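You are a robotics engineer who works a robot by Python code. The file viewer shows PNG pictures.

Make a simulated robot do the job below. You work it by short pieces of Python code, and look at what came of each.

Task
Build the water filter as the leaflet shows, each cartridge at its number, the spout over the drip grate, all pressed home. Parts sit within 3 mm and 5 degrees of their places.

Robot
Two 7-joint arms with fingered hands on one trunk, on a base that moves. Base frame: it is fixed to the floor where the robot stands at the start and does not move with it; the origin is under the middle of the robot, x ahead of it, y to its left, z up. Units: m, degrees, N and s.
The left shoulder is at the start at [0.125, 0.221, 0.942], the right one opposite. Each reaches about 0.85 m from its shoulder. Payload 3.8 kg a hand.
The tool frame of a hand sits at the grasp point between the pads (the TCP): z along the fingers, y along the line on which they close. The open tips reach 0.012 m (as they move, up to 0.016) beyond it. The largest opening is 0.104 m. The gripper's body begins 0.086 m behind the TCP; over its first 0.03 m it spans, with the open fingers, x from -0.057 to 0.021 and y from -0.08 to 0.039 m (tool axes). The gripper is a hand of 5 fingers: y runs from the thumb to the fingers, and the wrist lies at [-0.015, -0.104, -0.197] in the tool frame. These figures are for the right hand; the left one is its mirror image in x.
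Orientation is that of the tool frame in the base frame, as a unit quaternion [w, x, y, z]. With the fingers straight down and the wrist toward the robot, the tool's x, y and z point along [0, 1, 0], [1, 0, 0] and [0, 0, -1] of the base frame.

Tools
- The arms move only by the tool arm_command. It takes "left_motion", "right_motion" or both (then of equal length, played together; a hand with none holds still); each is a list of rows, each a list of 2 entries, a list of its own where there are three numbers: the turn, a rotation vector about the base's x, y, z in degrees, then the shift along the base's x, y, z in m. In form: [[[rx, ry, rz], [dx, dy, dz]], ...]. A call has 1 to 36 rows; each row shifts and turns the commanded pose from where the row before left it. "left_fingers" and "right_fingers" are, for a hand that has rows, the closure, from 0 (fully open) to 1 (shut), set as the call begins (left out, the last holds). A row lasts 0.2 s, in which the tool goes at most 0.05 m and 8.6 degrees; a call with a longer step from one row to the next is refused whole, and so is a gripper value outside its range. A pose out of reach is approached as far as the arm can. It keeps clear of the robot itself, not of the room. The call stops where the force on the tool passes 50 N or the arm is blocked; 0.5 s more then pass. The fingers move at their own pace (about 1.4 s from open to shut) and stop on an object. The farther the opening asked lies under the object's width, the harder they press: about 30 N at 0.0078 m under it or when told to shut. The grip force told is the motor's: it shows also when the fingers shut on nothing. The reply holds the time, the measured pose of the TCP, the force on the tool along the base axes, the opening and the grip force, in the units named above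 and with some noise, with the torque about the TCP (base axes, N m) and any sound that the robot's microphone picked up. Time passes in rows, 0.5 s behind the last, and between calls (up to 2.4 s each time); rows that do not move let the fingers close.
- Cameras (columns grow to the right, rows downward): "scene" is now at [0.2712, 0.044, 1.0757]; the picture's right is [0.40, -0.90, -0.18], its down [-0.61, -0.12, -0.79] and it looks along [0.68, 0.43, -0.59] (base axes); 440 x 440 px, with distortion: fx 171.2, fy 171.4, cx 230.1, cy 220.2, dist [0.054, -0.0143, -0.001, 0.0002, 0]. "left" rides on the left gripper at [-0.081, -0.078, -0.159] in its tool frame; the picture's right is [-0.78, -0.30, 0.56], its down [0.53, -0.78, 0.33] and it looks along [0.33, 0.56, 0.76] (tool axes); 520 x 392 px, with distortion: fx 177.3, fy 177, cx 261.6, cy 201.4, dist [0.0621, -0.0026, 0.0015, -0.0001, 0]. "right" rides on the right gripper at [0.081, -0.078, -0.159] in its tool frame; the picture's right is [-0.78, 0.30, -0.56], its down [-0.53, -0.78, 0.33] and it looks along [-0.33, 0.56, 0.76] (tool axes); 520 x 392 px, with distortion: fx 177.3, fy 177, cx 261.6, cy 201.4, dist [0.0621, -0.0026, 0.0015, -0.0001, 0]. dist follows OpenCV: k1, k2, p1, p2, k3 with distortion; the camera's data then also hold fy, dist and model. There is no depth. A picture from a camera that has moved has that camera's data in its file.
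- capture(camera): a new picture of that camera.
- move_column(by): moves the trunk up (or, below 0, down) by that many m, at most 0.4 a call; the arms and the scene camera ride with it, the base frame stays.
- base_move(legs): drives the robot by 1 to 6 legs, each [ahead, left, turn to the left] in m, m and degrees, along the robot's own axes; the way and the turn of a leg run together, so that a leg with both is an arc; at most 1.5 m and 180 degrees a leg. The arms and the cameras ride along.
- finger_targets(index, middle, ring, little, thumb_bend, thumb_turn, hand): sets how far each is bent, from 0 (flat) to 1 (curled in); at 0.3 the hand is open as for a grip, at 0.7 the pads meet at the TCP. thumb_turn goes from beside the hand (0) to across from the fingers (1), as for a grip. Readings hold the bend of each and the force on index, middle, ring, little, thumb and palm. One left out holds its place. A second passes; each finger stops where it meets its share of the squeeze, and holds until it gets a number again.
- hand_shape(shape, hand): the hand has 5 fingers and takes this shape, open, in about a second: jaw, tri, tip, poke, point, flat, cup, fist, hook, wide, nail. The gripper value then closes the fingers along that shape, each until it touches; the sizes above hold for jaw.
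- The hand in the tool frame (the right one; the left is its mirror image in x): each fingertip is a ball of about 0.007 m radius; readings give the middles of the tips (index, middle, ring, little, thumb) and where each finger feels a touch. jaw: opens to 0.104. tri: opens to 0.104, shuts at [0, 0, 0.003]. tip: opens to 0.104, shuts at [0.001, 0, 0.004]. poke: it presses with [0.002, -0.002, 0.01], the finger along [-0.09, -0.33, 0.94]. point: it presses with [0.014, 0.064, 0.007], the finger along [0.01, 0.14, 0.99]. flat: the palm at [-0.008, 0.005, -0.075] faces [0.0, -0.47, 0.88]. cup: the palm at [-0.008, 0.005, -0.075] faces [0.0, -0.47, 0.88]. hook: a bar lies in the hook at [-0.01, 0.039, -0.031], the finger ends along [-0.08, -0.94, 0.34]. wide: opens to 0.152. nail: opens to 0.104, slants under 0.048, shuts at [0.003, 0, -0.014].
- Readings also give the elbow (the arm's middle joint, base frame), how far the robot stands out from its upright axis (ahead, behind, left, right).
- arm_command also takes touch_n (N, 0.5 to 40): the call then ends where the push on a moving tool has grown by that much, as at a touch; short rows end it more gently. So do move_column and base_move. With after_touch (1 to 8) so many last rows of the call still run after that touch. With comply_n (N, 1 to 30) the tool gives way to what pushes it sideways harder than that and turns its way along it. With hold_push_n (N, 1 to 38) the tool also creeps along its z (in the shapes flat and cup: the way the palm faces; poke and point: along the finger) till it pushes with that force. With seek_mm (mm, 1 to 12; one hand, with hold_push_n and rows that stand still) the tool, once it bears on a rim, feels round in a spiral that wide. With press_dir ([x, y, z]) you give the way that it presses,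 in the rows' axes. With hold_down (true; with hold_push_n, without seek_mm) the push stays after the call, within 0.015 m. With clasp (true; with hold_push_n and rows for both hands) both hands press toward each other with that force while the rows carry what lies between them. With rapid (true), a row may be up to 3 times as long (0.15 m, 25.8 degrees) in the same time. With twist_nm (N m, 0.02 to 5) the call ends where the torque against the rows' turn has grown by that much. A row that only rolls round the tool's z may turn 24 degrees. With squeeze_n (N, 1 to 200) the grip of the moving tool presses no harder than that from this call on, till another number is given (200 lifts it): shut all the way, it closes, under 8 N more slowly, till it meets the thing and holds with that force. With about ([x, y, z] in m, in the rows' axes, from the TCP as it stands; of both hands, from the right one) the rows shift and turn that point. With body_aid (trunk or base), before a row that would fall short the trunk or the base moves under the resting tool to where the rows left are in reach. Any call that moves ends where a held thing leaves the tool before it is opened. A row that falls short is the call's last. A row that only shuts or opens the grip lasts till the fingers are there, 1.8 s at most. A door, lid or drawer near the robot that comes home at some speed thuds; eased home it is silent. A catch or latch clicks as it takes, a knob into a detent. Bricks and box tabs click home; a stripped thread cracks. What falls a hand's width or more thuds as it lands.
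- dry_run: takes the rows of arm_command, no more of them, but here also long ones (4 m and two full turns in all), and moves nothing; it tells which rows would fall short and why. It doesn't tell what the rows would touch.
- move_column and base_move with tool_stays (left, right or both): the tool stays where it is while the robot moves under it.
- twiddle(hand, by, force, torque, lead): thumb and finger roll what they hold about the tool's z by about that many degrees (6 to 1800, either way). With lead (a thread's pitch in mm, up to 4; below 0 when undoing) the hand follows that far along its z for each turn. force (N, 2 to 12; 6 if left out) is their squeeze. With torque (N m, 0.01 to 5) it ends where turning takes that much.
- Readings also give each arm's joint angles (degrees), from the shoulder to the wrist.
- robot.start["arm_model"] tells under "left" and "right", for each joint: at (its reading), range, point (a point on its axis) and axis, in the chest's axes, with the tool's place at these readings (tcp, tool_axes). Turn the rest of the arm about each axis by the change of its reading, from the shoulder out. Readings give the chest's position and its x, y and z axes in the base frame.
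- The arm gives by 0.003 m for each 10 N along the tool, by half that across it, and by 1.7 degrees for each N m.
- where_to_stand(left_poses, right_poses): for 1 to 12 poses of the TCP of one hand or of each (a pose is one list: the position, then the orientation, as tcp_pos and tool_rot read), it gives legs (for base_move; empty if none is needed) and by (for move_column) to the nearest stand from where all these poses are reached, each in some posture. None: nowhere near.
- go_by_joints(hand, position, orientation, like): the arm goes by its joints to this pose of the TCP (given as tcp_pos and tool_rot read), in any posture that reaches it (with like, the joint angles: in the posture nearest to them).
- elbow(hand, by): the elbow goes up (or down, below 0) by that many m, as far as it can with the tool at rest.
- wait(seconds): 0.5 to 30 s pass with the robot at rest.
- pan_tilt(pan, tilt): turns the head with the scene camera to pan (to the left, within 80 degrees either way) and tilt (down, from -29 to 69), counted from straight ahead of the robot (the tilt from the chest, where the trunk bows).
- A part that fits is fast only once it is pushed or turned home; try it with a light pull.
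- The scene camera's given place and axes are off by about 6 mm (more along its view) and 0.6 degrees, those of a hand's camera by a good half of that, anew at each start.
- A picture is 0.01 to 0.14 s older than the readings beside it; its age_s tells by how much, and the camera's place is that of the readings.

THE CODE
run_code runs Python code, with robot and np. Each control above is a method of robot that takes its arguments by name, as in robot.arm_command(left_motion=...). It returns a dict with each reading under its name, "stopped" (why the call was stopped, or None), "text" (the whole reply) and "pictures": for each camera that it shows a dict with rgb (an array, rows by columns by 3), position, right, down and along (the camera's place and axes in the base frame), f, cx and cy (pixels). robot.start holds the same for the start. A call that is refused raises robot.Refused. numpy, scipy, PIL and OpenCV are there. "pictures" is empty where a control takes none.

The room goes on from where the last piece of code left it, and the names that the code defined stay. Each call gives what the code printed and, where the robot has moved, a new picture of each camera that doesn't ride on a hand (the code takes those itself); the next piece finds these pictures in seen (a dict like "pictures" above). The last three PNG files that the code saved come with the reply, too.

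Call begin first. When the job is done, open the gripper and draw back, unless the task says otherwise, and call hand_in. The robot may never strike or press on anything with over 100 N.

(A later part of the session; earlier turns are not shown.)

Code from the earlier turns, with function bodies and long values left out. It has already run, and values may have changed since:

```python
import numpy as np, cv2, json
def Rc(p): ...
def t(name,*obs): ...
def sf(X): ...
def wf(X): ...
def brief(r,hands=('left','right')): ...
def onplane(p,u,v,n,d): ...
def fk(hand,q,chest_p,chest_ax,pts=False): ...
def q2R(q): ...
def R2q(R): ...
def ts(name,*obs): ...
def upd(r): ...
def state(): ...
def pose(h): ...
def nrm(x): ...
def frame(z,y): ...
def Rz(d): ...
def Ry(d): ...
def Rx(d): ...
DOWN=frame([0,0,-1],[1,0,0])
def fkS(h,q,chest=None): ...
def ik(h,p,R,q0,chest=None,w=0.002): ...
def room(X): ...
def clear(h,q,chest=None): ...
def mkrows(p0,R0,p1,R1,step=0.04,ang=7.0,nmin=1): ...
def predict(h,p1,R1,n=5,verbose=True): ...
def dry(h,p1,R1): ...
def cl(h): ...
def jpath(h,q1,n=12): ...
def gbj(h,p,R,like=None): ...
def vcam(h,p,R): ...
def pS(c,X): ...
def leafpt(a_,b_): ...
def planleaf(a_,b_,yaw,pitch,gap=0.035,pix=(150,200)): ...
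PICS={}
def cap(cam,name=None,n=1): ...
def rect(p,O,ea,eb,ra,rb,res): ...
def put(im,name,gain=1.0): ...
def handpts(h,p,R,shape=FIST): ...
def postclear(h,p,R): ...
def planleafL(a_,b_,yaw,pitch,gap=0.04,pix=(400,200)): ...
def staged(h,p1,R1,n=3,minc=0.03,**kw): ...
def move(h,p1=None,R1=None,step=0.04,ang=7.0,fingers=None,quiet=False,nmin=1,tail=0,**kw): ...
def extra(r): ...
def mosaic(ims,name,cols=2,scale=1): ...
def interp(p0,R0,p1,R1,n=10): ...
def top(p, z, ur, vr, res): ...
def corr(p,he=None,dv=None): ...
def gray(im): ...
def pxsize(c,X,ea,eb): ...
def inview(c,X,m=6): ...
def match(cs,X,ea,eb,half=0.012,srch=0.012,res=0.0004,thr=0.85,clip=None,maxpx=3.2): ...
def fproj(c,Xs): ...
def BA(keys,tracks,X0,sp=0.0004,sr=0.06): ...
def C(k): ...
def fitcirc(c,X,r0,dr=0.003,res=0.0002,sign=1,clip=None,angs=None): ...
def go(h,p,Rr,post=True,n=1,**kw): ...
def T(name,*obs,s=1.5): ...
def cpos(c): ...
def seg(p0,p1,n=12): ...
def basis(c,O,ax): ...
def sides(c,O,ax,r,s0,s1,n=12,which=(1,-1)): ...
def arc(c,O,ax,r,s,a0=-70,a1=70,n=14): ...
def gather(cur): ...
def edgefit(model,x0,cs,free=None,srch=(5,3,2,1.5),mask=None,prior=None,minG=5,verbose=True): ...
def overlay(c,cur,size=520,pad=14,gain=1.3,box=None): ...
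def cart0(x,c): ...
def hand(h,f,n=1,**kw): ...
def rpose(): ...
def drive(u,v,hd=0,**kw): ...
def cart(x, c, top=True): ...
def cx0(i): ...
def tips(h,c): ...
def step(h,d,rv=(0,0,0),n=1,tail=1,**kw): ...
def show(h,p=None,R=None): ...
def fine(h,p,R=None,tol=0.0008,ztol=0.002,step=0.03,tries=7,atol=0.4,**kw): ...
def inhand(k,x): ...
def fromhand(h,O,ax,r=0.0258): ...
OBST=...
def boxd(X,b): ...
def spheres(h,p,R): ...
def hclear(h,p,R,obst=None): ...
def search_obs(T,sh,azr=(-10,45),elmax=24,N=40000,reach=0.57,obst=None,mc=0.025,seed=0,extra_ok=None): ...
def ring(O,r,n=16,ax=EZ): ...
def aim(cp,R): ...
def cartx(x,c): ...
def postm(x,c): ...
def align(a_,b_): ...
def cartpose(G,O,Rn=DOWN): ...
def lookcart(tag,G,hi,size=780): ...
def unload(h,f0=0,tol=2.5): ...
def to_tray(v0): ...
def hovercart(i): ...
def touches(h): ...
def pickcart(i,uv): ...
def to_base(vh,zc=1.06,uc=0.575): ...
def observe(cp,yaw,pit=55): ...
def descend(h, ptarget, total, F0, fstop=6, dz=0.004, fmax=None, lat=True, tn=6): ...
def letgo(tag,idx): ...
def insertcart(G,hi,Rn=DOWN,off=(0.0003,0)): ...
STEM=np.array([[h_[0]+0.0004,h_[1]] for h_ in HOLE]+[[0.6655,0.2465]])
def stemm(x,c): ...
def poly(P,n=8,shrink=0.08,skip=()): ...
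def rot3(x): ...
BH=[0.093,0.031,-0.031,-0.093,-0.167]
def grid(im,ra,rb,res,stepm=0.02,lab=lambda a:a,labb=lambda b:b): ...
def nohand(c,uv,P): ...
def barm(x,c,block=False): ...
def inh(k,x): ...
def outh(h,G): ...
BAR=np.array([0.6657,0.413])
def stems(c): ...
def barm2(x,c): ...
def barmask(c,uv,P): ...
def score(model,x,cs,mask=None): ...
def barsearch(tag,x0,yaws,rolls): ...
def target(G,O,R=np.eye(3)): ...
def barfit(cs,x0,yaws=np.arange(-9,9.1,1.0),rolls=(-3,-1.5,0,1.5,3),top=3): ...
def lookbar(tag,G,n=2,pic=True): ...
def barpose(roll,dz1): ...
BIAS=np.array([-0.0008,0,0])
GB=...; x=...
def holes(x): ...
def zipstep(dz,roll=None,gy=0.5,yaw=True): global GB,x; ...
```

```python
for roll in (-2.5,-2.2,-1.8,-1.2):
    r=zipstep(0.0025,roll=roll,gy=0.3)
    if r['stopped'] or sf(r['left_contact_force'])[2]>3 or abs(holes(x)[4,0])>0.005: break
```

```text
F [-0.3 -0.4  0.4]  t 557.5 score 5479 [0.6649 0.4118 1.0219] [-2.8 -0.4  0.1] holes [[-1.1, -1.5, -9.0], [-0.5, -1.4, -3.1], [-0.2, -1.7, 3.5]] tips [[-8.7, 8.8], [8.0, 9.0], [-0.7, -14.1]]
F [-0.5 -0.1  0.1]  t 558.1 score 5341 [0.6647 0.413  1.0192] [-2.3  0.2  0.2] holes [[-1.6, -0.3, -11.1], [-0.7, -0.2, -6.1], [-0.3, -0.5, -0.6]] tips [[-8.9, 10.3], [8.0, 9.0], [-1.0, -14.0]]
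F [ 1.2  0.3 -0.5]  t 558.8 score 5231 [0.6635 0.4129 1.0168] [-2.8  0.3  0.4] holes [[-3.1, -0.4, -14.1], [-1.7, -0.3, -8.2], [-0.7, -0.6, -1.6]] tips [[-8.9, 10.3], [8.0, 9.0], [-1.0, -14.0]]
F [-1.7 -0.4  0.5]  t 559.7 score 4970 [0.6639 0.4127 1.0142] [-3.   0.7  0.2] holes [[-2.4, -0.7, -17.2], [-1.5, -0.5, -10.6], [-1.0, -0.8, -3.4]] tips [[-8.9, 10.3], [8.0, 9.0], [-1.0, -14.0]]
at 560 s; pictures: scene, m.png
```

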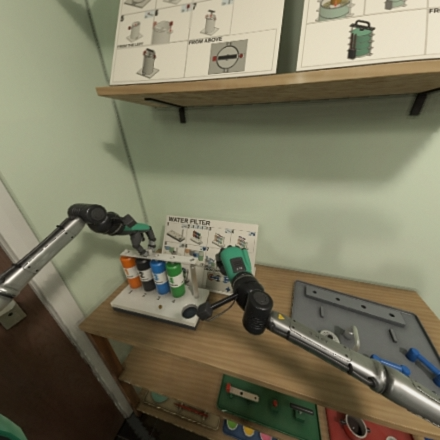

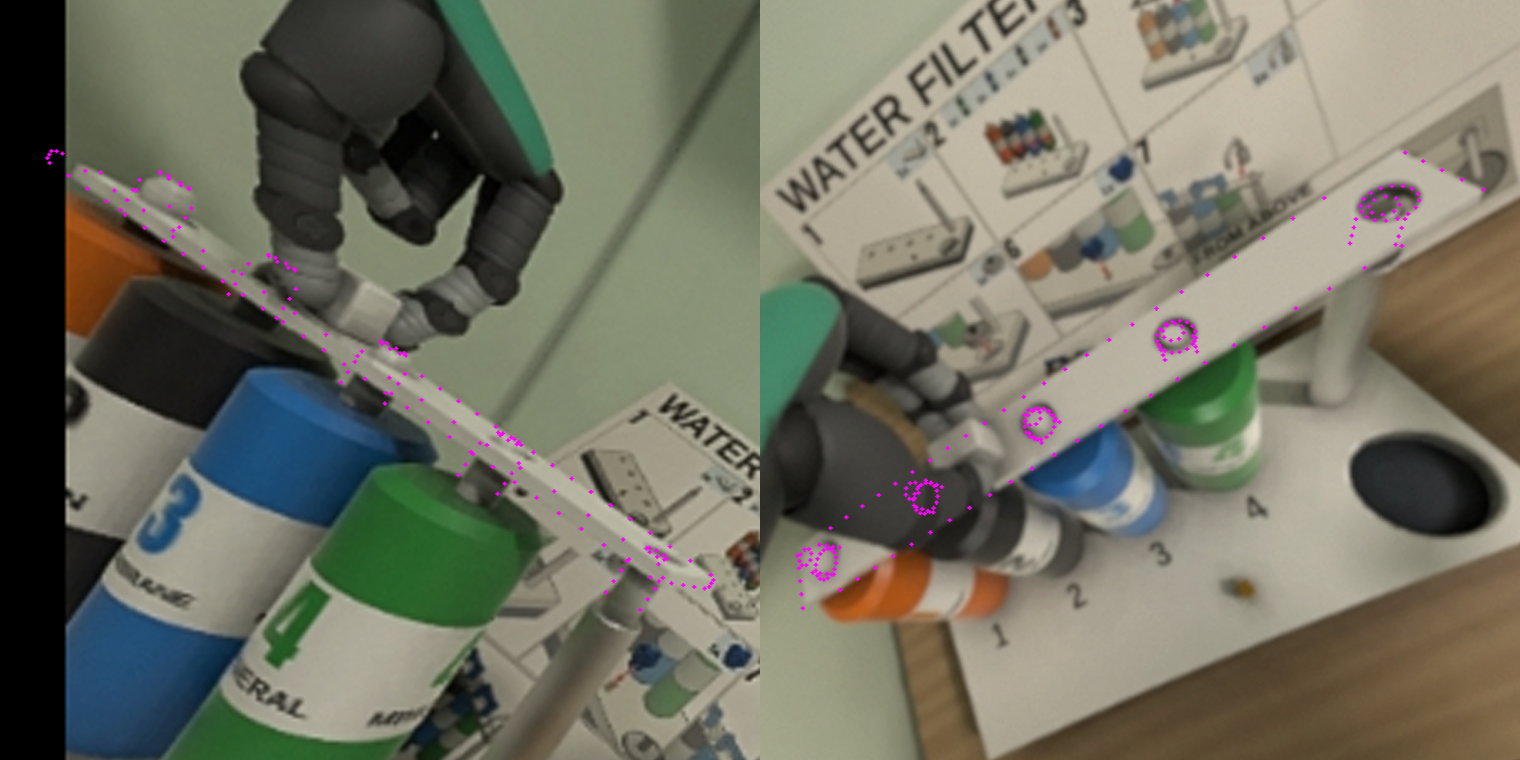

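```python
state(); show('left'); print(touches('left'))
x,GB=lookbar('bb6',GB,n=3,pic=False); print((holes(x)*1000).round(1).tolist())
P5=np.r_[STEM[4],1.018]
ims=[]
for k in ('bb6R','bb6L'):
    c=C(k); uv=fproj(c,P5[None])[0]; ims.append(overlay(c,[seg(P5+[0,0,-0.05],P5+[0,0,-0.049],2)],700,box=(uv[0],uv[1],30),gain=1.2))
mosaic(ims,'m.png')
```

```text
left at [0.6699 0.4144 1.0269]   F [-0.2  0.2 -0.6] M [-0.04  0.01 -0.05] w 0.0072 g 16.4 q [23, 58, 1, 93, 64, -74, 2] clr 0.066 
['left_touch: [[-0.0077, 0.0058, 0.0046], [0.006, 0.0041, 0.0051], -, -, [-0.0011, -0.0087, 0.0034]]']
t 560.2 score 5001 [0.664  0.4127 1.0145] [-2.9  0.5  0.2] holes [[-2.3, -0.7, -16.7], [-1.4, -0.5, -10.4], [-0.9, -0.8, -3.5]] tips [[-8.9, 10.3], [8.0, 9.0], [-1.0, -14.0]]
[[-2.3, -0.7, -16.7], [-1.8, -0.6, -13.6], [-1.4, -0.5, -10.4], [-0.9, -0.4, -7.3], [-0.9, -0.8, -3.5]]
at 560 s; pictures: scene, m.png
```

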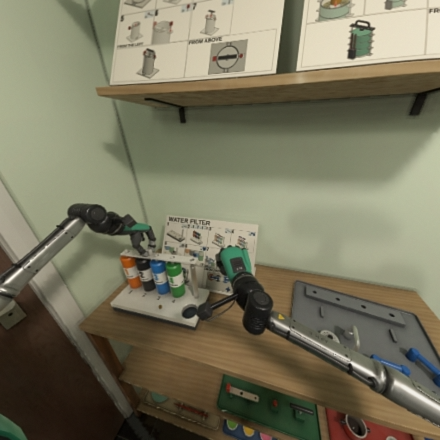

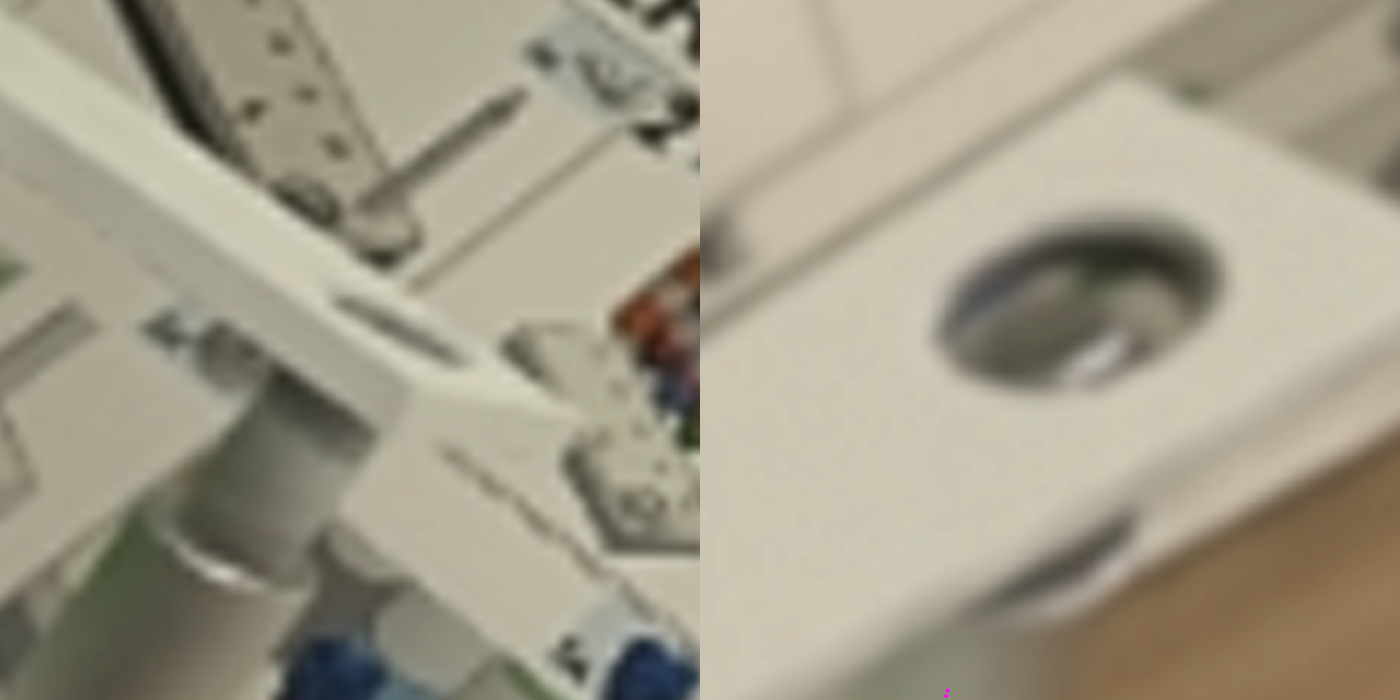

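```python
BIAS=np.array([-0.0002,0,0])
for roll,dz in ((-1.5,0.001),(-1.0,0.0025),(-0.5,0.0025)):
    r=zipstep(dz,roll=roll,gy=0.3)
    if r['stopped'] or sf(r['left_contact_force'])[2]>3: break
show('left')
```

```text
F [ 0.3 -0.8 -1. ]  t 560.8 score 4939 [0.6647 0.4142 1.014 ] [ 0.4  0.4 -0.3] holes [[-0.7, 1.2, -11.9], [-0.9, 1.2, -12.7], [-1.6, 0.7, -13.6]] tips [[-8.9, 10.3], [8.0, 9.0], [-1.0, -14.0]]
F [-0.9 -0.1 -0.3]  t 561.4 score 4827 [0.6661 0.4131 1.0111] [-0.2  0.2  0. ] holes [[0.2, 0.1, -15.8], [0.6, 0.1, -15.3], [0.6, -0.4, -14.8]] tips [[-8.9, 10.3], [8.0, 9.0], [-1.0, -14.0]]
F [-0.7  0.1 -0.6]  t 562.1 score 4663 [0.6662 0.4157 1.0078] [-0.8  0.2 -1.1] holes [[2.1, 2.6, -20.1], [0.1, 2.6, -18.3], [-2.6, 2.1, -16.3]] tips [[-9.5, 10.6], [9.4, 9.2], [-1.0, -14.0]]
left at [0.6708 0.415  1.022 ]   F [-0.7  0.1 -0.6] M [0.   0.   0.02] w 0.0061 g 16.3 q [22, 58, 1, 93, 64, -72, 1] clr 0.066
at 562 s; pictures: scene, m.png
```

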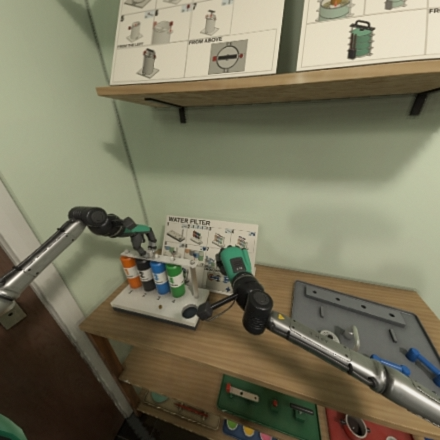

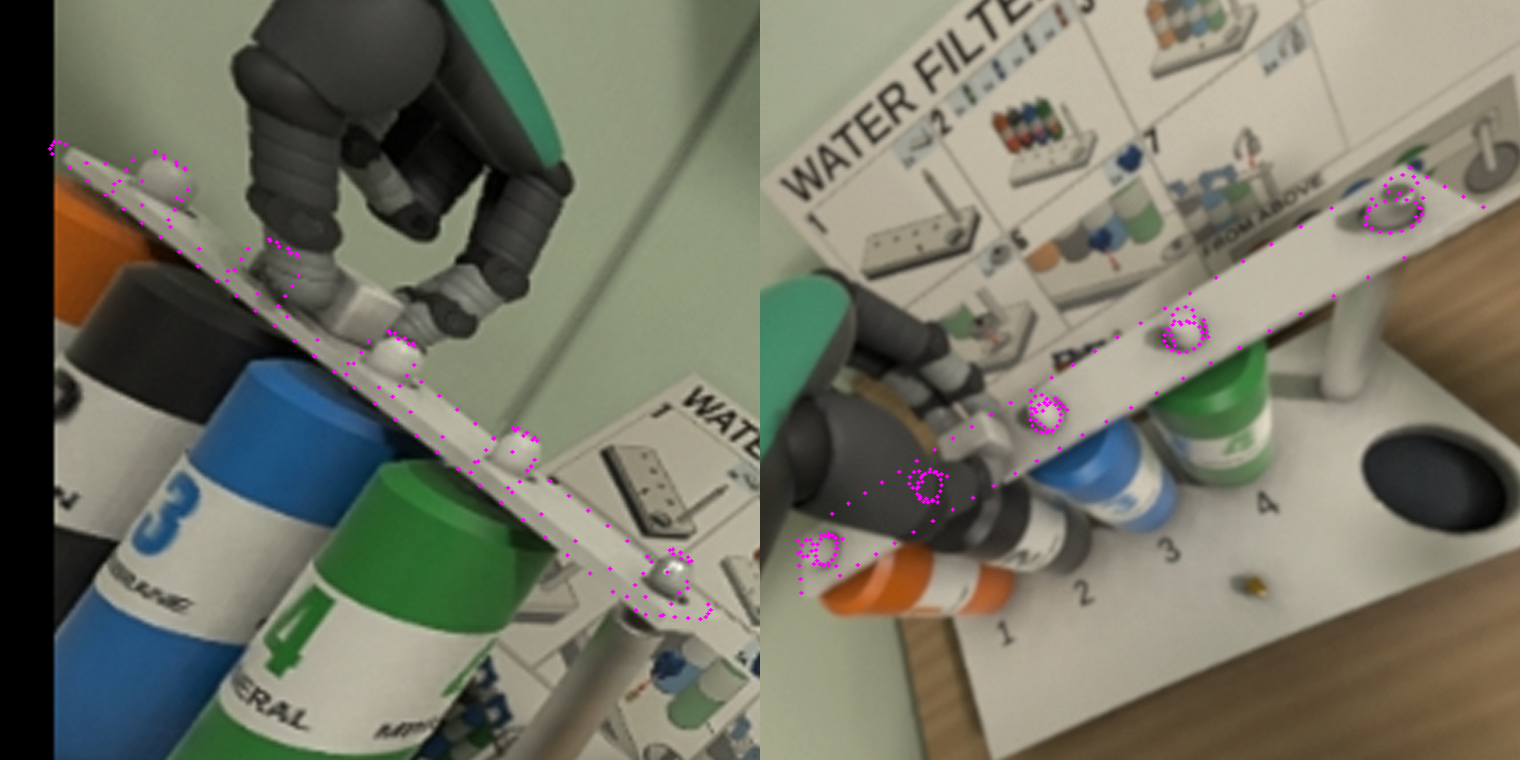

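```python
step('left',[0,-0.001,-0.002],rv=(0.5,0,0.3),n=1,tail=1,touch_n=6); show('left')
pt=pose('left')[0].copy()
descend('left',pt,0.014,np.array([0,0,-0.5]),fstop=16,dz=0.003,lat=False,tn=12)
x,GB=lookbar('bb7',GB,n=3); print((holes(x)*1000).round(1).tolist()); print(touches('left'))
```

```text
left at [0.6692 0.4142 1.0173]   F [ 0.1  0.7 -0.1] M [ 0.    0.01 -0.01] w 0.006 g 16.7 q [22, 58, 1, 94, 63, -72, 1] clr 0.065 
  d 2.3 xy [1.8 0.9] F [-0.6  0.4 -0.3] M [0.   0.01 0.  ] w 0.006 
  d 2.7 xy [1.5 0.7] F [-0.6 -0.4  4.3] M [-0.01  0.    0.01] w 0.0061 
  d 1.4 xy [ 0.9 -0.2] F [-0.   0.9  7.2] M [ 0.04 -0.01  0.03] w 0.0061 
  d 1.7 xy [1.3 0.2] F [-2.1  1.5  9. ] M [0.03 0.05 0.03] w 0.0062 
  d 2.6 xy [ 2.5 -0.3] F [-1.2  1.2 14. ] M [ 0.03  0.03 -0.01] w 0.0064 
  d 3.0 xy [ 2.3 -0.2] F [-1.   2.  19.3] M [0.01 0.11 0.05] w 0.0079 
t 568.7 score 4578 [0.6646 0.4146 1.0024] [ 0.1  0.7 -0.2] holes [[-1.1, 1.6, -24.1], [-1.1, 1.6, -24.2], [-1.5, 1.1, -24.3]] tips [[-9.5, 10.6], [8.7, 9.2], [-1.0, -14.0]]
[[-1.1, 1.6, -24.1], [-1.1, 1.6, -24.1], [-1.1, 1.6, -24.2], [-1.1, 1.6, -24.2], [-1.5, 1.1, -24.3]]
['left_touch: [[-0.0089, 0.0049, 0.0038], [0.0086, 0.0045, 0.0028], -, -, [-0.0003, -0.0114, 0.0055]]']
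at 569 s; pictures: scene, m.png
```

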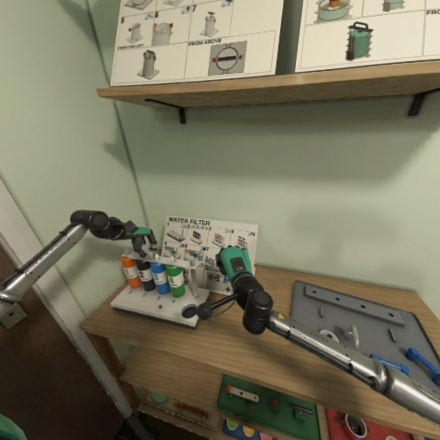

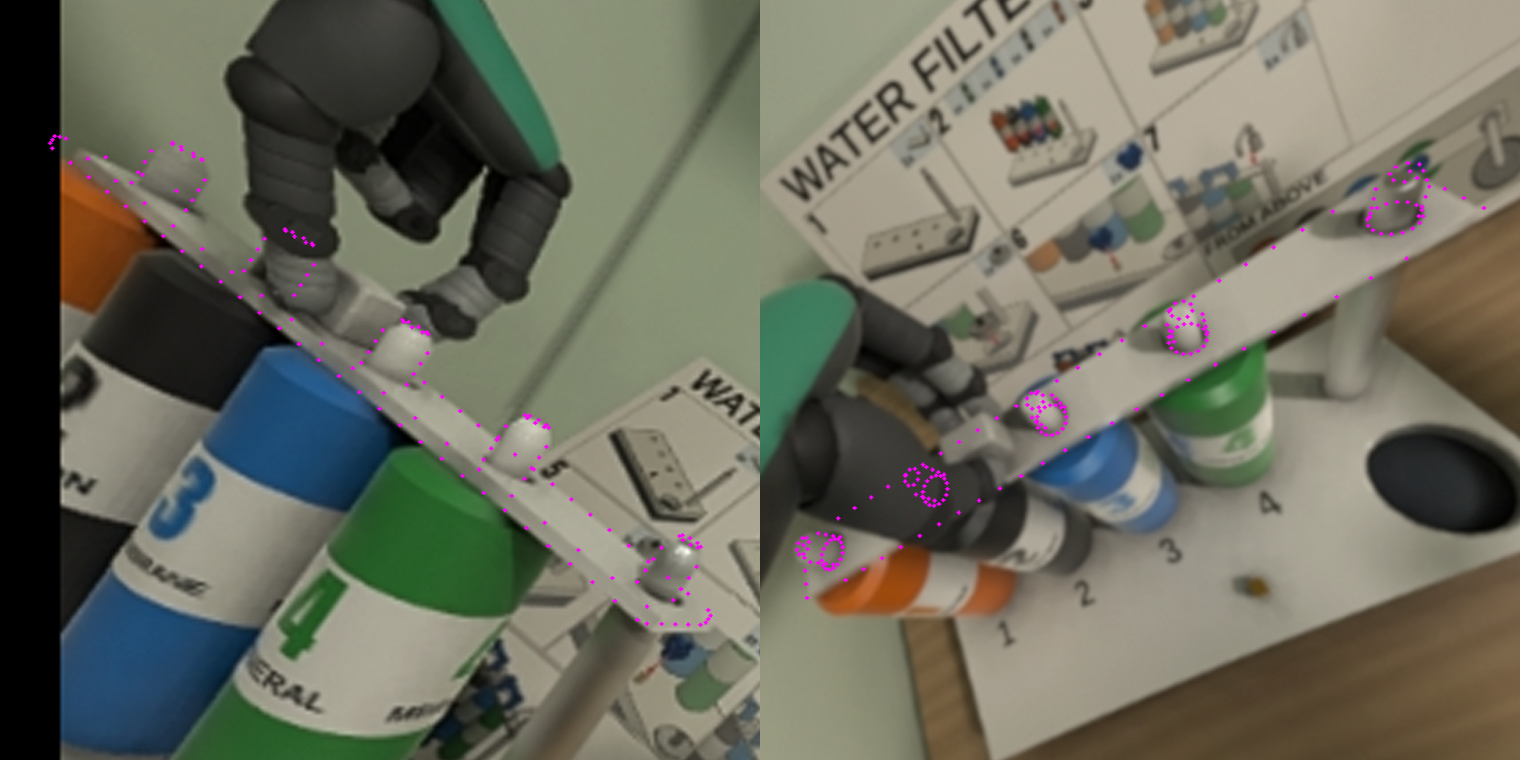

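```python
unload('left'); hand('left',0.62)
p,Rr=pose('left'); move('left',p+[0,0,0.06],Rr,step=0.012,touch_n=4,tail=1)
move('left',[0.665,0.43,1.08],DOWN,tail=1)
Rr=Rz(25)@Ry(-55)@DOWN; p=aim([0.43,0.20,0.995],Rr); print(hclear('right',p,Rr))
move('right',p,Rr,step=0.02,touch_n=4,tail=1)
state(); cap('right','bb8R',3); cap('left','bb8L',3)
def front(c,u,vr,zr,res,stepm=0.02):
    ra=(-vr[1],-vr[0]); rb=(-zr[1],-zr[0]); im=rect(c,[u,0,0],[0,-1,0],[0,0,-1],ra,rb,res)
    return grid(im,ra,rb,res,stepm,lab=lambda a:-a,labb=lambda b:-b) if stepm else im
put(front(C('bb8R'),0.6657,(0.21,0.55),(0.95,1.05),0.00023),'m.png',1.3)
```

```text
left at [0.6699 0.4132 1.0153]   F [-0.3  2.3  1.1] M [0.01 0.02 0.02] w 0.0074 g 15.8 q [22, 57, 1, 94, 63, -72, 1] clr 0.067 
left closure 0.62 w 0.0389 g 0.0 ff [0.0, 0.1, 0.1, 0.0, 0.0, 0.0] F [-0.5 -0.6 -0.1] stop None
   tips [[-8.0, 26.3, 4.1], [7.8, 26.8, 3.4], [25.4, -7.7, -55.8], [36.6, -7.9, -63.1], [0.4, -28.7, 3.2]] bend [0.55, 0.55, 0.96, 0.97, 0.55, 1.0]
left at [0.67   0.4127 1.0743] err [-0.   1.3 -0.5] 0.0 F [-0.2  1.  -0.3] w 0.0396 g 0.0 q [30, 60, 0, 94, 65, -79, 3] 
left at [0.667  0.429  1.0804] err [ 2.  -1.   0.4] 0.4 F [-0.  -0.5  0.3] w 0.0396 g 0.1 q [33, 62, -4, 95, 60, -82, 6] 
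0.029486856383629155
right at [0.6229 0.2021 0.9701] err [0.1 1.6 2.4] 0.1 F [1.1 0.4 0.3] w 0.0963 g 0.1 q [44, 2, -84, 86, -52, -56, 92]
at 583 s; pictures: scene, m.png
```

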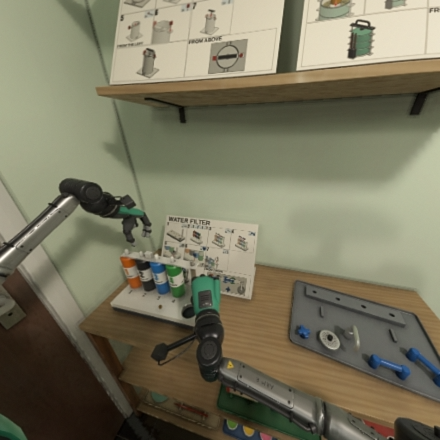

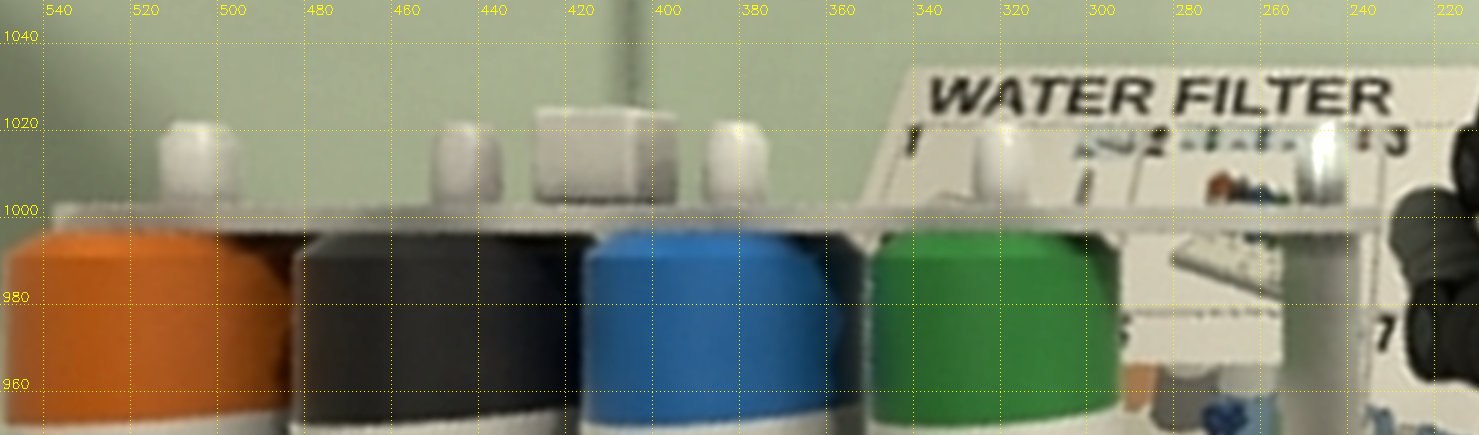

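```python
def bridgem(x,c,bottom=True):
    # x: O (mid point at cup bottom level), rotvec, cup r, height, tube z, tube r, top r
    O=np.array(x[:3]); R=rot3(x[3:6]); rc,H,tz,tr,rt=x[6:11]; ax=R[:,2]; ey=R[:,1]; cur=[]
    for s_ in (1,-1):
        Oc=O+ey*0.031*s_
        cur+=sides(c,Oc,ax,rc,0.003,H-0.012,5)+arc(c,Oc,ax,rt,H,100,260,9)
        if bottom: cur+=arc(c,Oc,ax,rc,0,-70,70,7)
    cur+=sides(c,O+ax*tz,ey,tr,-0.017,0.017,9)
    return cur
PBR=[0.004]*3+[0.05]*3+[0.003]*5
b1=[0.6076,-0.3438,0.802,0,0,np.radians(-9),0.011,0.031,0.024,0.007,0.009]
b2=[0.6329,-0.4439,0.802,0,0,np.radians(-57.2),0.011,0.031,0.024,0.007,0.009]
b1=edgefit(bridgem,b1,[C(k) for k in ('tR0','tR1','tR2','bg3L')],free=[0,1,2,5,6,7,8,9,10],srch=(4,3,2,1.5),prior=PBR); print(b1,np.degrees(b1[5]))
b2=edgefit(bridgem,b2,[C(k) for k in ('tR1','tR2','tR3','sp3')],free=[0,1,2,5,6,7,8,9,10],srch=(4,3,2,1.5),prior=PBR); print(b2,np.degrees(b2[5]))
mosaic([overlay(C(k),bridgem(b1,C(k)),500) for k in ('tR0','tR2','bg3L')]+[overlay(C(k),bridgem(b2,C(k)),500) for k in ('tR2','tR3','sp3')],'m.png',3)
```

```text
fit n 249 med px 0.37 inl 0.65 sd mm [0.05 0.12 0.44 2.12 0.09 0.57 0.61 0.05 0.14]
[ 0.6074 -0.3438  0.8018  0.      0.     -0.1443  0.0101  0.0341  0.032   0.0076  0.0097] -8.270488095952665
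fit n 262 med px 0.31 inl 0.75 sd mm [0.08 0.07 0.16 1.89 0.07 0.36 0.22 0.05 0.16]
[ 0.6335 -0.4438  0.8044  0.      0.     -0.9731  0.0107  0.0331  0.0272  0.0075  0.0099] -55.753819368373755
at 583 s; pictures: m.png
```

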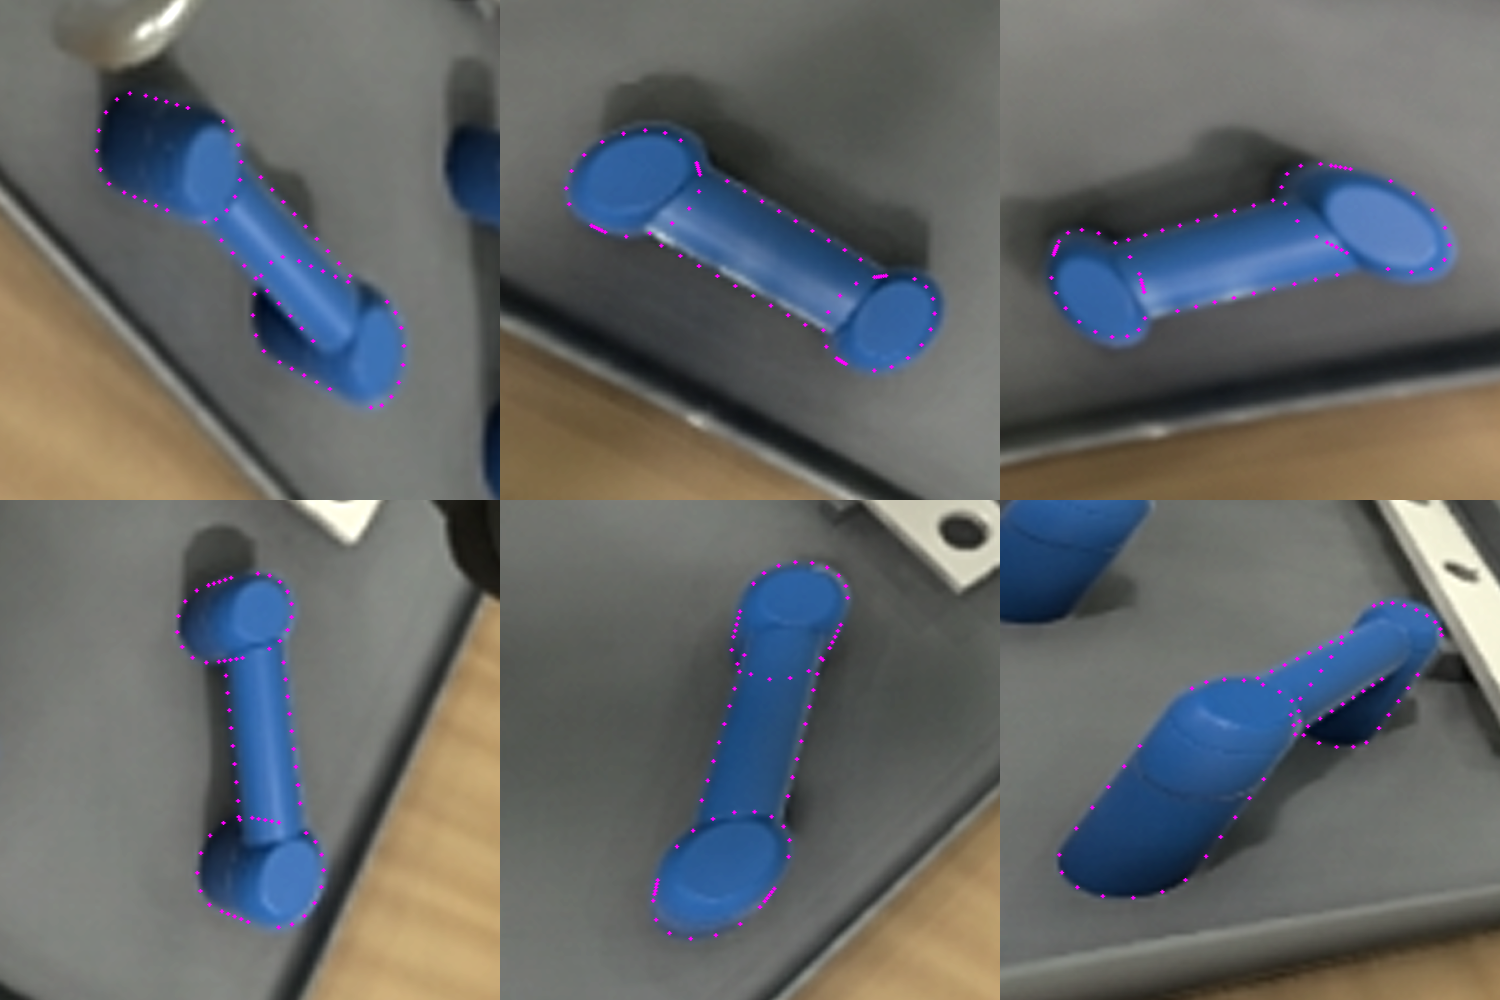

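```python
BD=[0.0105,0.0335,0.028,0.0072,0.0098]
B1=np.array([0.6074,-0.3438,0.803,0,0,np.radians(-8.3)]+BD); B2=np.array([0.6335,-0.4438,0.803,0,0,np.radians(-55.8)]+BD)
to_tray(-0.50)
RT=Rz(-8.3)@DOWN
staged('left',[0.66,-0.30,0.96],RT,2,tail=1,fingers=0.68); cap('left','br1a',3)
fine('left',[B1[0],B1[1],0.885],RT,tries=2,step=0.02,touch_n=3); cap('left','br1b',3)
for kk in (('br1a',),('br1b',)):
    xx=edgefit(bridgem,B1,[C(k) for k in kk],free=[0,1,5],srch=(3,2,1.5),prior=PBR); print(kk,xx[:3],np.degrees(xx[5]))
mosaic([overlay(C(k),bridgem(xx,C(k))+tips('left',C(k))*(k=='br1b'),650,gain=1.1) for k in ('br1a','br1b')],'m.png')
```

```text
left at [0.6193 0.2292 1.0863] err [-0.7  0.   1.3] 0.3 F [0.2 0.4 0.3] w 0.0396 g 0.1 q [38, 53, -18, 123, 48, -95, 37] 
{'wall': 0.137, 'handle': 0.087, 'back': 0.297, 'wshelf': 0.15, 'table': 0.294}
robot (array([ 0.1569, -0.5062]), 0.5999999999999979) stop None out [0.539, 0.362, 0.528, 0.532]
robot (array([ 0.1727, -0.495 ]), 0.09999999999999787) stop None out [0.54, 0.346, 0.528, 0.532]
t 594.9 stopped: None base [0.3641, -0.3772, 24.9] trunk [-0.315, 0.142] out [0.539, 0.347, 0.528, 0.533]
  left S [ 0.648  -0.2412  1.0848] F [-0.8  0.  -0.1] w 0.0396 g 0.1 elb [ 0.328 -0.05   1.105] q [38.2, 52.5, -18.2, 122.7, 48.0, -95.4, 36.8]
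  right S [ 0.6198 -0.5898  0.9725] F [-0.6 -0.4  1.1] w 0.0963 g 0.0 elb [ 0.291 -0.967  1.112] q [35.1, 62.4, -79.5, 127.7, -62.6, -51.9, 111.8]
left at [ 0.662  -0.3003  0.9613] err [ 2.  -0.3  1.3] 0.2 F [-0.6  0.3 -0.1] w 0.0333 g 0.0 q [29, 46, -29, 118, 36, -79, 33] 
{'wall': 0.637, 'handle': 0.577, 'back': 0.253, 'wshelf': 0.218, 'table': 0.226}
left at [ 0.607  -0.3435  0.8855] err [-0.4  0.3  0.5] rot [-0.  -0.2 -0.1] F [-0.8  0.4 -0.2] M [-0.02  0.01  0.03] w 0.0333 g 0.1 q [17, 44, -36, 123, 21, -74, 41] clr 0.15 
fit n 66 med px 0.2 inl 0.8 sd mm [0.12 0.11 4.2 ]
('br1a',) [ 0.6074 -0.343   0.803 ] -7.469953991688467
fit n 61 med px 0.2 inl 0.85 sd mm [0.12 0.16 4.67]
('br1b',) [ 0.6062 -0.3437  0.803 ] -8.531454740364062
at 602 s; pictures: scene, m.png
```

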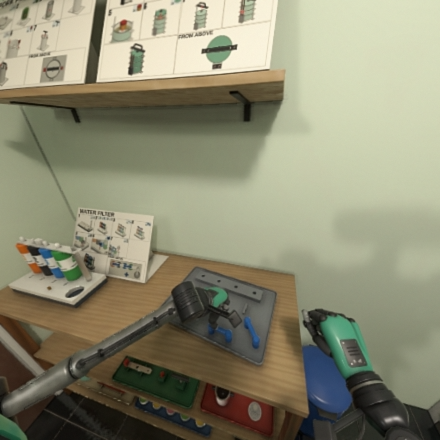

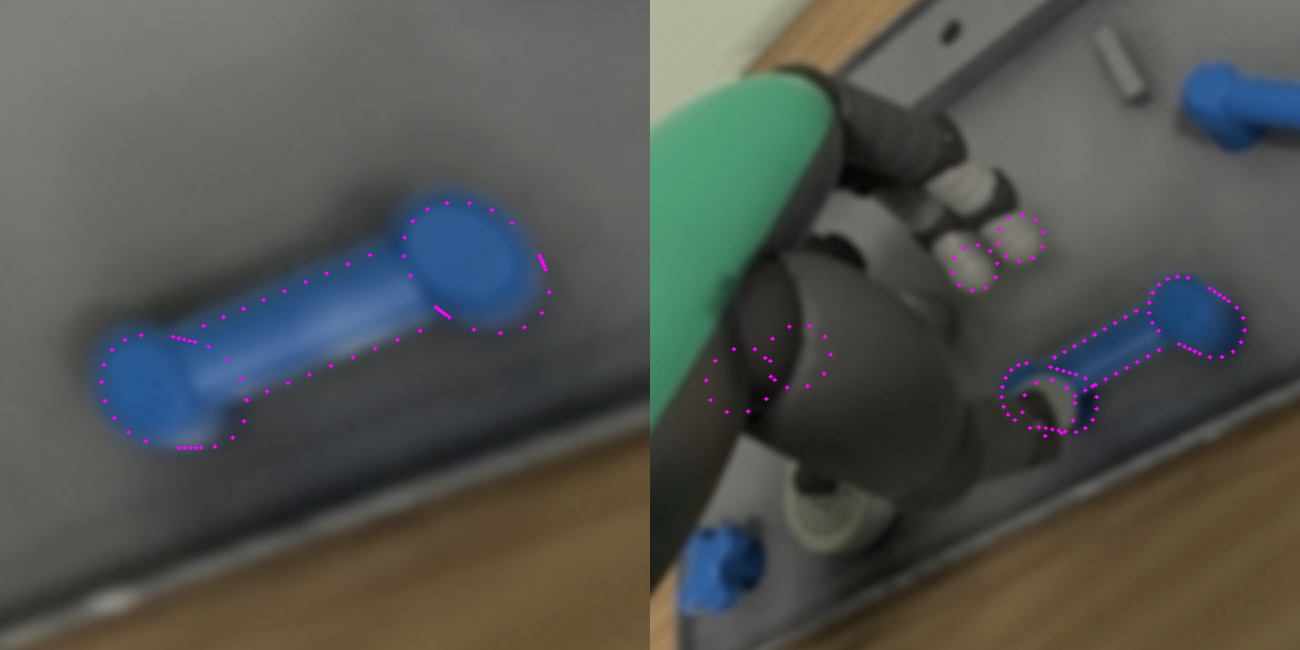

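```python
def pickbridge(B,Rg,tag):
    r=fine('left',[B[0],B[1],0.85],Rg,tries=3,step=0.012,touch_n=3)
    if r['stopped']: return None
    r=fine('left',[B[0],B[1],0.8345],Rg,step=0.008,touch_n=3,ztol=0.0008,tol=0.001,tries=9)
    if r['stopped']: return None
    hand('left',0.8,squeeze_n=18); r=hand('left',1.0,n=3,squeeze_n=18); show('left'); print(touches('left'))
    p,Rr=pose('left'); G=(Rr.T@(np.array(B[:3])-p),Rr.T@rot3(B[3:6]))
    for dz in (0.008,0.04):
        r=step('left',[0,0,dz],n=max(2,int(dz/0.008)),tail=1,touch_n=6); show('left')
        if r['stopped']: return None
    print(touches('left')); cap('left',tag,2)
    put(overlay(C(tag),bridgem(outh('left',G)+BD,C(tag)),600,gain=1.1),'m.png'); return G
B1[:2]=[0.6070,-0.3437]
GR=pickbridge(B1,RT,'br1c')
```

```text
left at [ 0.6058 -0.3434  0.8495] err [-1.2  0.3 -0.5] rot [0.2 0.1 0. ] F [ 0.2 -0.2 -0.1] M [-0.03  0.01  0.  ] w 0.0333 g 0.1 q [15, 43, -38, 119, 18, -69, 41] clr 0.114 
left at [ 0.6069 -0.3439  0.8349] err [-0.1 -0.2  0.4] rot [-0.3  0.1  0. ] F [-0.  -0.5 -0.5] M [ 0.    0.03 -0.04] w 0.0333 g 0.0 q [14, 43, -38, 117, 17, -66, 41] clr 0.098 
left closure 0.8 w 0.0204 g 0.0 ff [0.0, 0.0, 0.1, 0.0, 0.1, 0.0] F [-0.1  0.4  0. ] stop None
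   tips [[-8.3, 16.4, 3.9], [9.2, 16.3, 3.9], [25.7, -7.2, -56.3], [35.7, -8.4, -62.8], [-0.4, -16.8, 2.4]] bend [0.63, 0.63, 0.95, 0.96, 0.62, 1.0]
left closure 1.0 w 0.0001 g 17.8 ff [0.1, 0.0, 0.1, 0.0, 0.0, 0.0] F [ 0.6  0.4 -0.1] stop None
   tips [[-9.2, 2.3, 3.3], [11.4, -2.7, 0.2], [25.8, -6.6, -59.6], [36.2, -8.0, -64.9], [0.3, -0.2, 1.4]] bend [0.71, 0.73, 0.97, 0.98, 0.73, 1.0]
left at [ 0.6069 -0.3439  0.8347]   F [ 0.6  0.4 -0.1] M [-0.03 -0.05  0.  ] w 0.0001 g 17.8 q [14, 43, -38, 117, 17, -66, 41] clr 0.098 
[]
left at [ 0.6056 -0.3442  0.8419]   F [ 0.2  0.1 -0.6] M [ 0.   -0.02  0.02] w 0.0001 g 17.4 q [14, 43, -38, 118, 18, -67, 41] clr 0.107 
left at [ 0.608  -0.3442  0.8831]   F [ 1.1 -0.2 -0.3] M [ 0.02 -0.01  0.  ] w 0.0001 g 17.4 q [18, 45, -36, 122, 22, -73, 41] clr 0.146 
[]
at 613 s; pictures: scene, m.png
```

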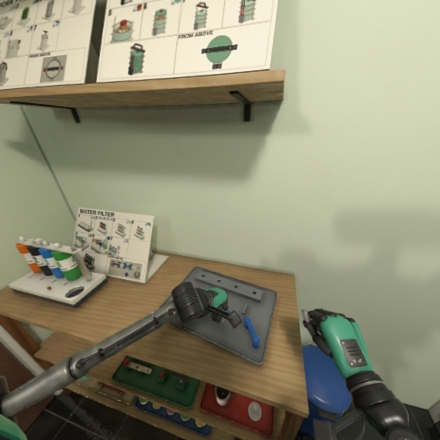

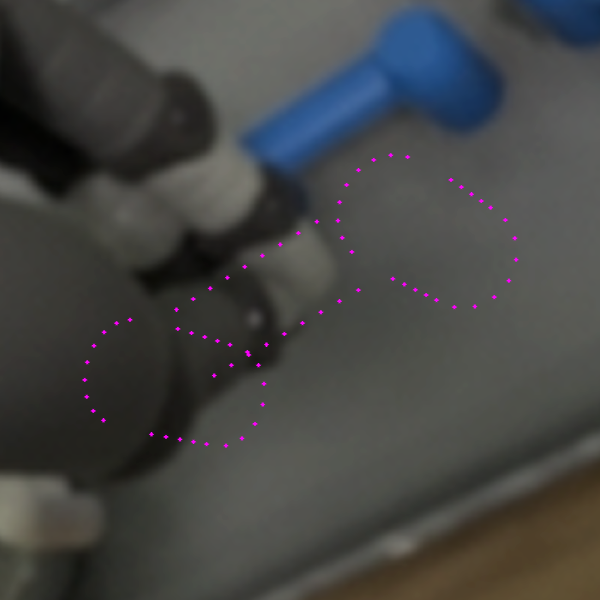

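```python
staged('left',[0.66,-0.27,0.96],RT,1,tail=1,fingers=0.68); cap('left','br2a',3)
staged('left',[0.70,-0.27,0.93],Rz(10)@DOWN,1,tail=1); cap('left','br2b',3); cap('right','br2R',3)
mosaic([PICS[k]['rgb'] for k in ('br2a','br2b','br2R')]+[top(C('br2a'),0.833,(0.56,0.80),(-0.52,-0.20),0.000615)],'m.png',2,1.45)
```

```text
left at [ 0.6589 -0.2699  0.9584] err [-1.1  0.1 -1.6] 0.2 F [ 0.5 -0.4  0.7] w 0.0338 g 0.0 q [26, 51, -26, 118, 40, -76, 31] 
{'wall': 0.618, 'handle': 0.559, 'back': 0.256, 'wshelf': 0.222, 'table': 0.223}
left at [ 0.7025 -0.2716  0.9301] err [ 2.5 -1.6  0.1] 0.4 F [0.2 0.4 0. ] w 0.0346 g 0.1 q [31, 40, -32, 108, 23, -81, 45] 
{'wall': 0.661, 'handle': 0.601, 'back': 0.214, 'wshelf': 0.233, 'table': 0.198}
at 615 s; pictures: scene, m.png
```

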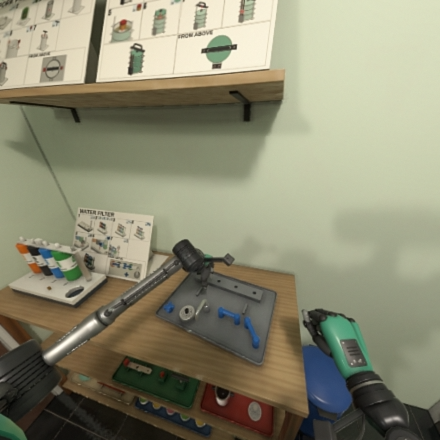

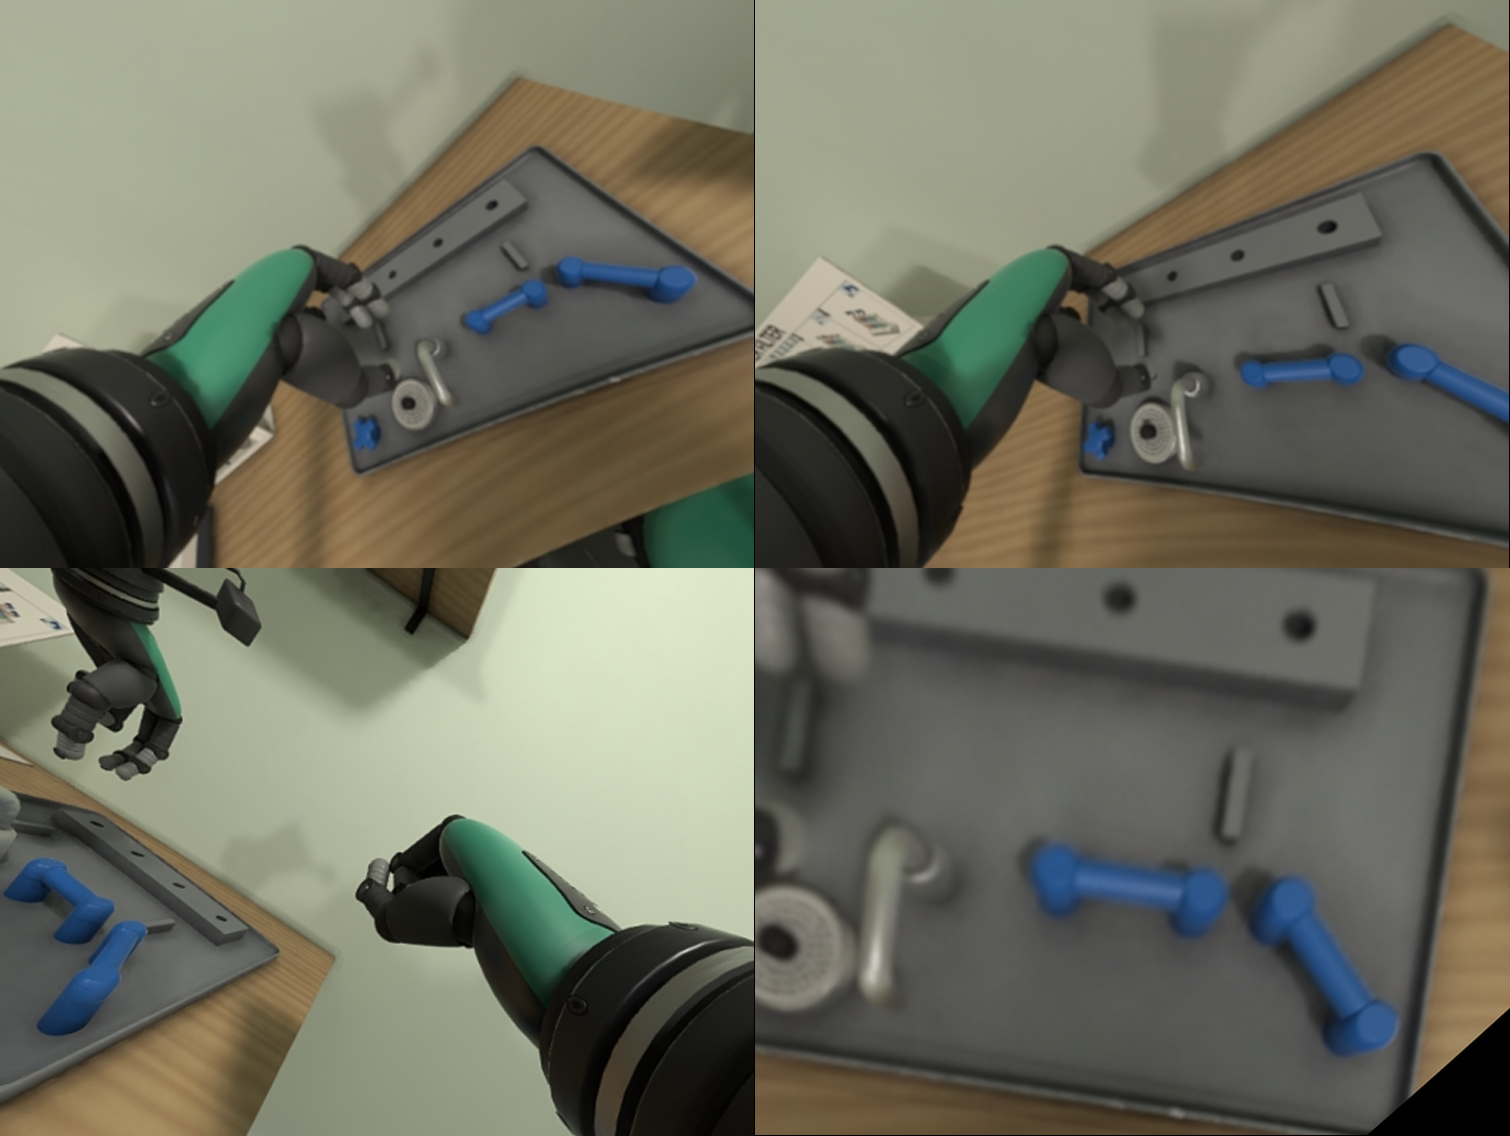

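```python
B1=np.array([0.666,-0.358,0.803,0,0,np.radians(-10)]+BD)
B1=edgefit(bridgem,B1,[C(k) for k in ('br2a','br2b','br2R')],free=[0,1,5],srch=(6,4,3,2,1.5),prior=[0.01]*3+[0.1]*3+[0.003]*5); print(B1[:3],np.degrees(B1[5]))
OBT={'table':OBST['table'],'tray':([0.555,-0.52,0],[0.88,-0.08,0.84])}
for yaw,pit,cp in ((35,60,[0.48,-0.56,0.87]),(30,65,[0.48,-0.56,0.86]),(40,65,[0.49,-0.60,0.86])):
    Rr=Rz(yaw)@Ry(-pit)@DOWN; pr=aim(cp,Rr); q,me,w=predict('right',pr,Rr,n=3,verbose=False)
    print(yaw,pit,pr.round(3),round(hclear('right',pr,Rr,OBT),3),q.round(0),round(me,3),w['table'],fproj(vcam('right',pr,Rr),np.array([[B1[0],B1[1],0.83],[B2[0],B2[1],0.83]])).round(0).tolist())
mosaic([overlay(C(k),bridgem(B1,C(k)),500) for k in ('br2a','br2b','br2R')],'m.png',3)
```

```text
fit n 192 med px 0.52 inl 0.54 sd mm [0.1  0.1  2.54]
[ 0.6665 -0.3586  0.803 ] -9.12185093357543
35 60 [ 0.671 -0.525  0.858] 0.01 [ 42.  41. -90.  89. -96. -46. 149.] 0.0 0.029 [[137.0, 182.0], [167.0, 212.0]]
30 65 [ 0.674 -0.542  0.863] 0.015 [ 39.  40. -89.  87. -96. -53. 148.] 0.0 0.017 [[105.0, 179.0], [144.0, 209.0]]
40 65 [ 0.678 -0.548  0.863] 0.025 [  46.   42.  -94.   83. -108.  -52.  165.] 0.0 0.035 [[123.0, 185.0], [144.0, 206.0]]
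at 615 s; pictures: m.png
```

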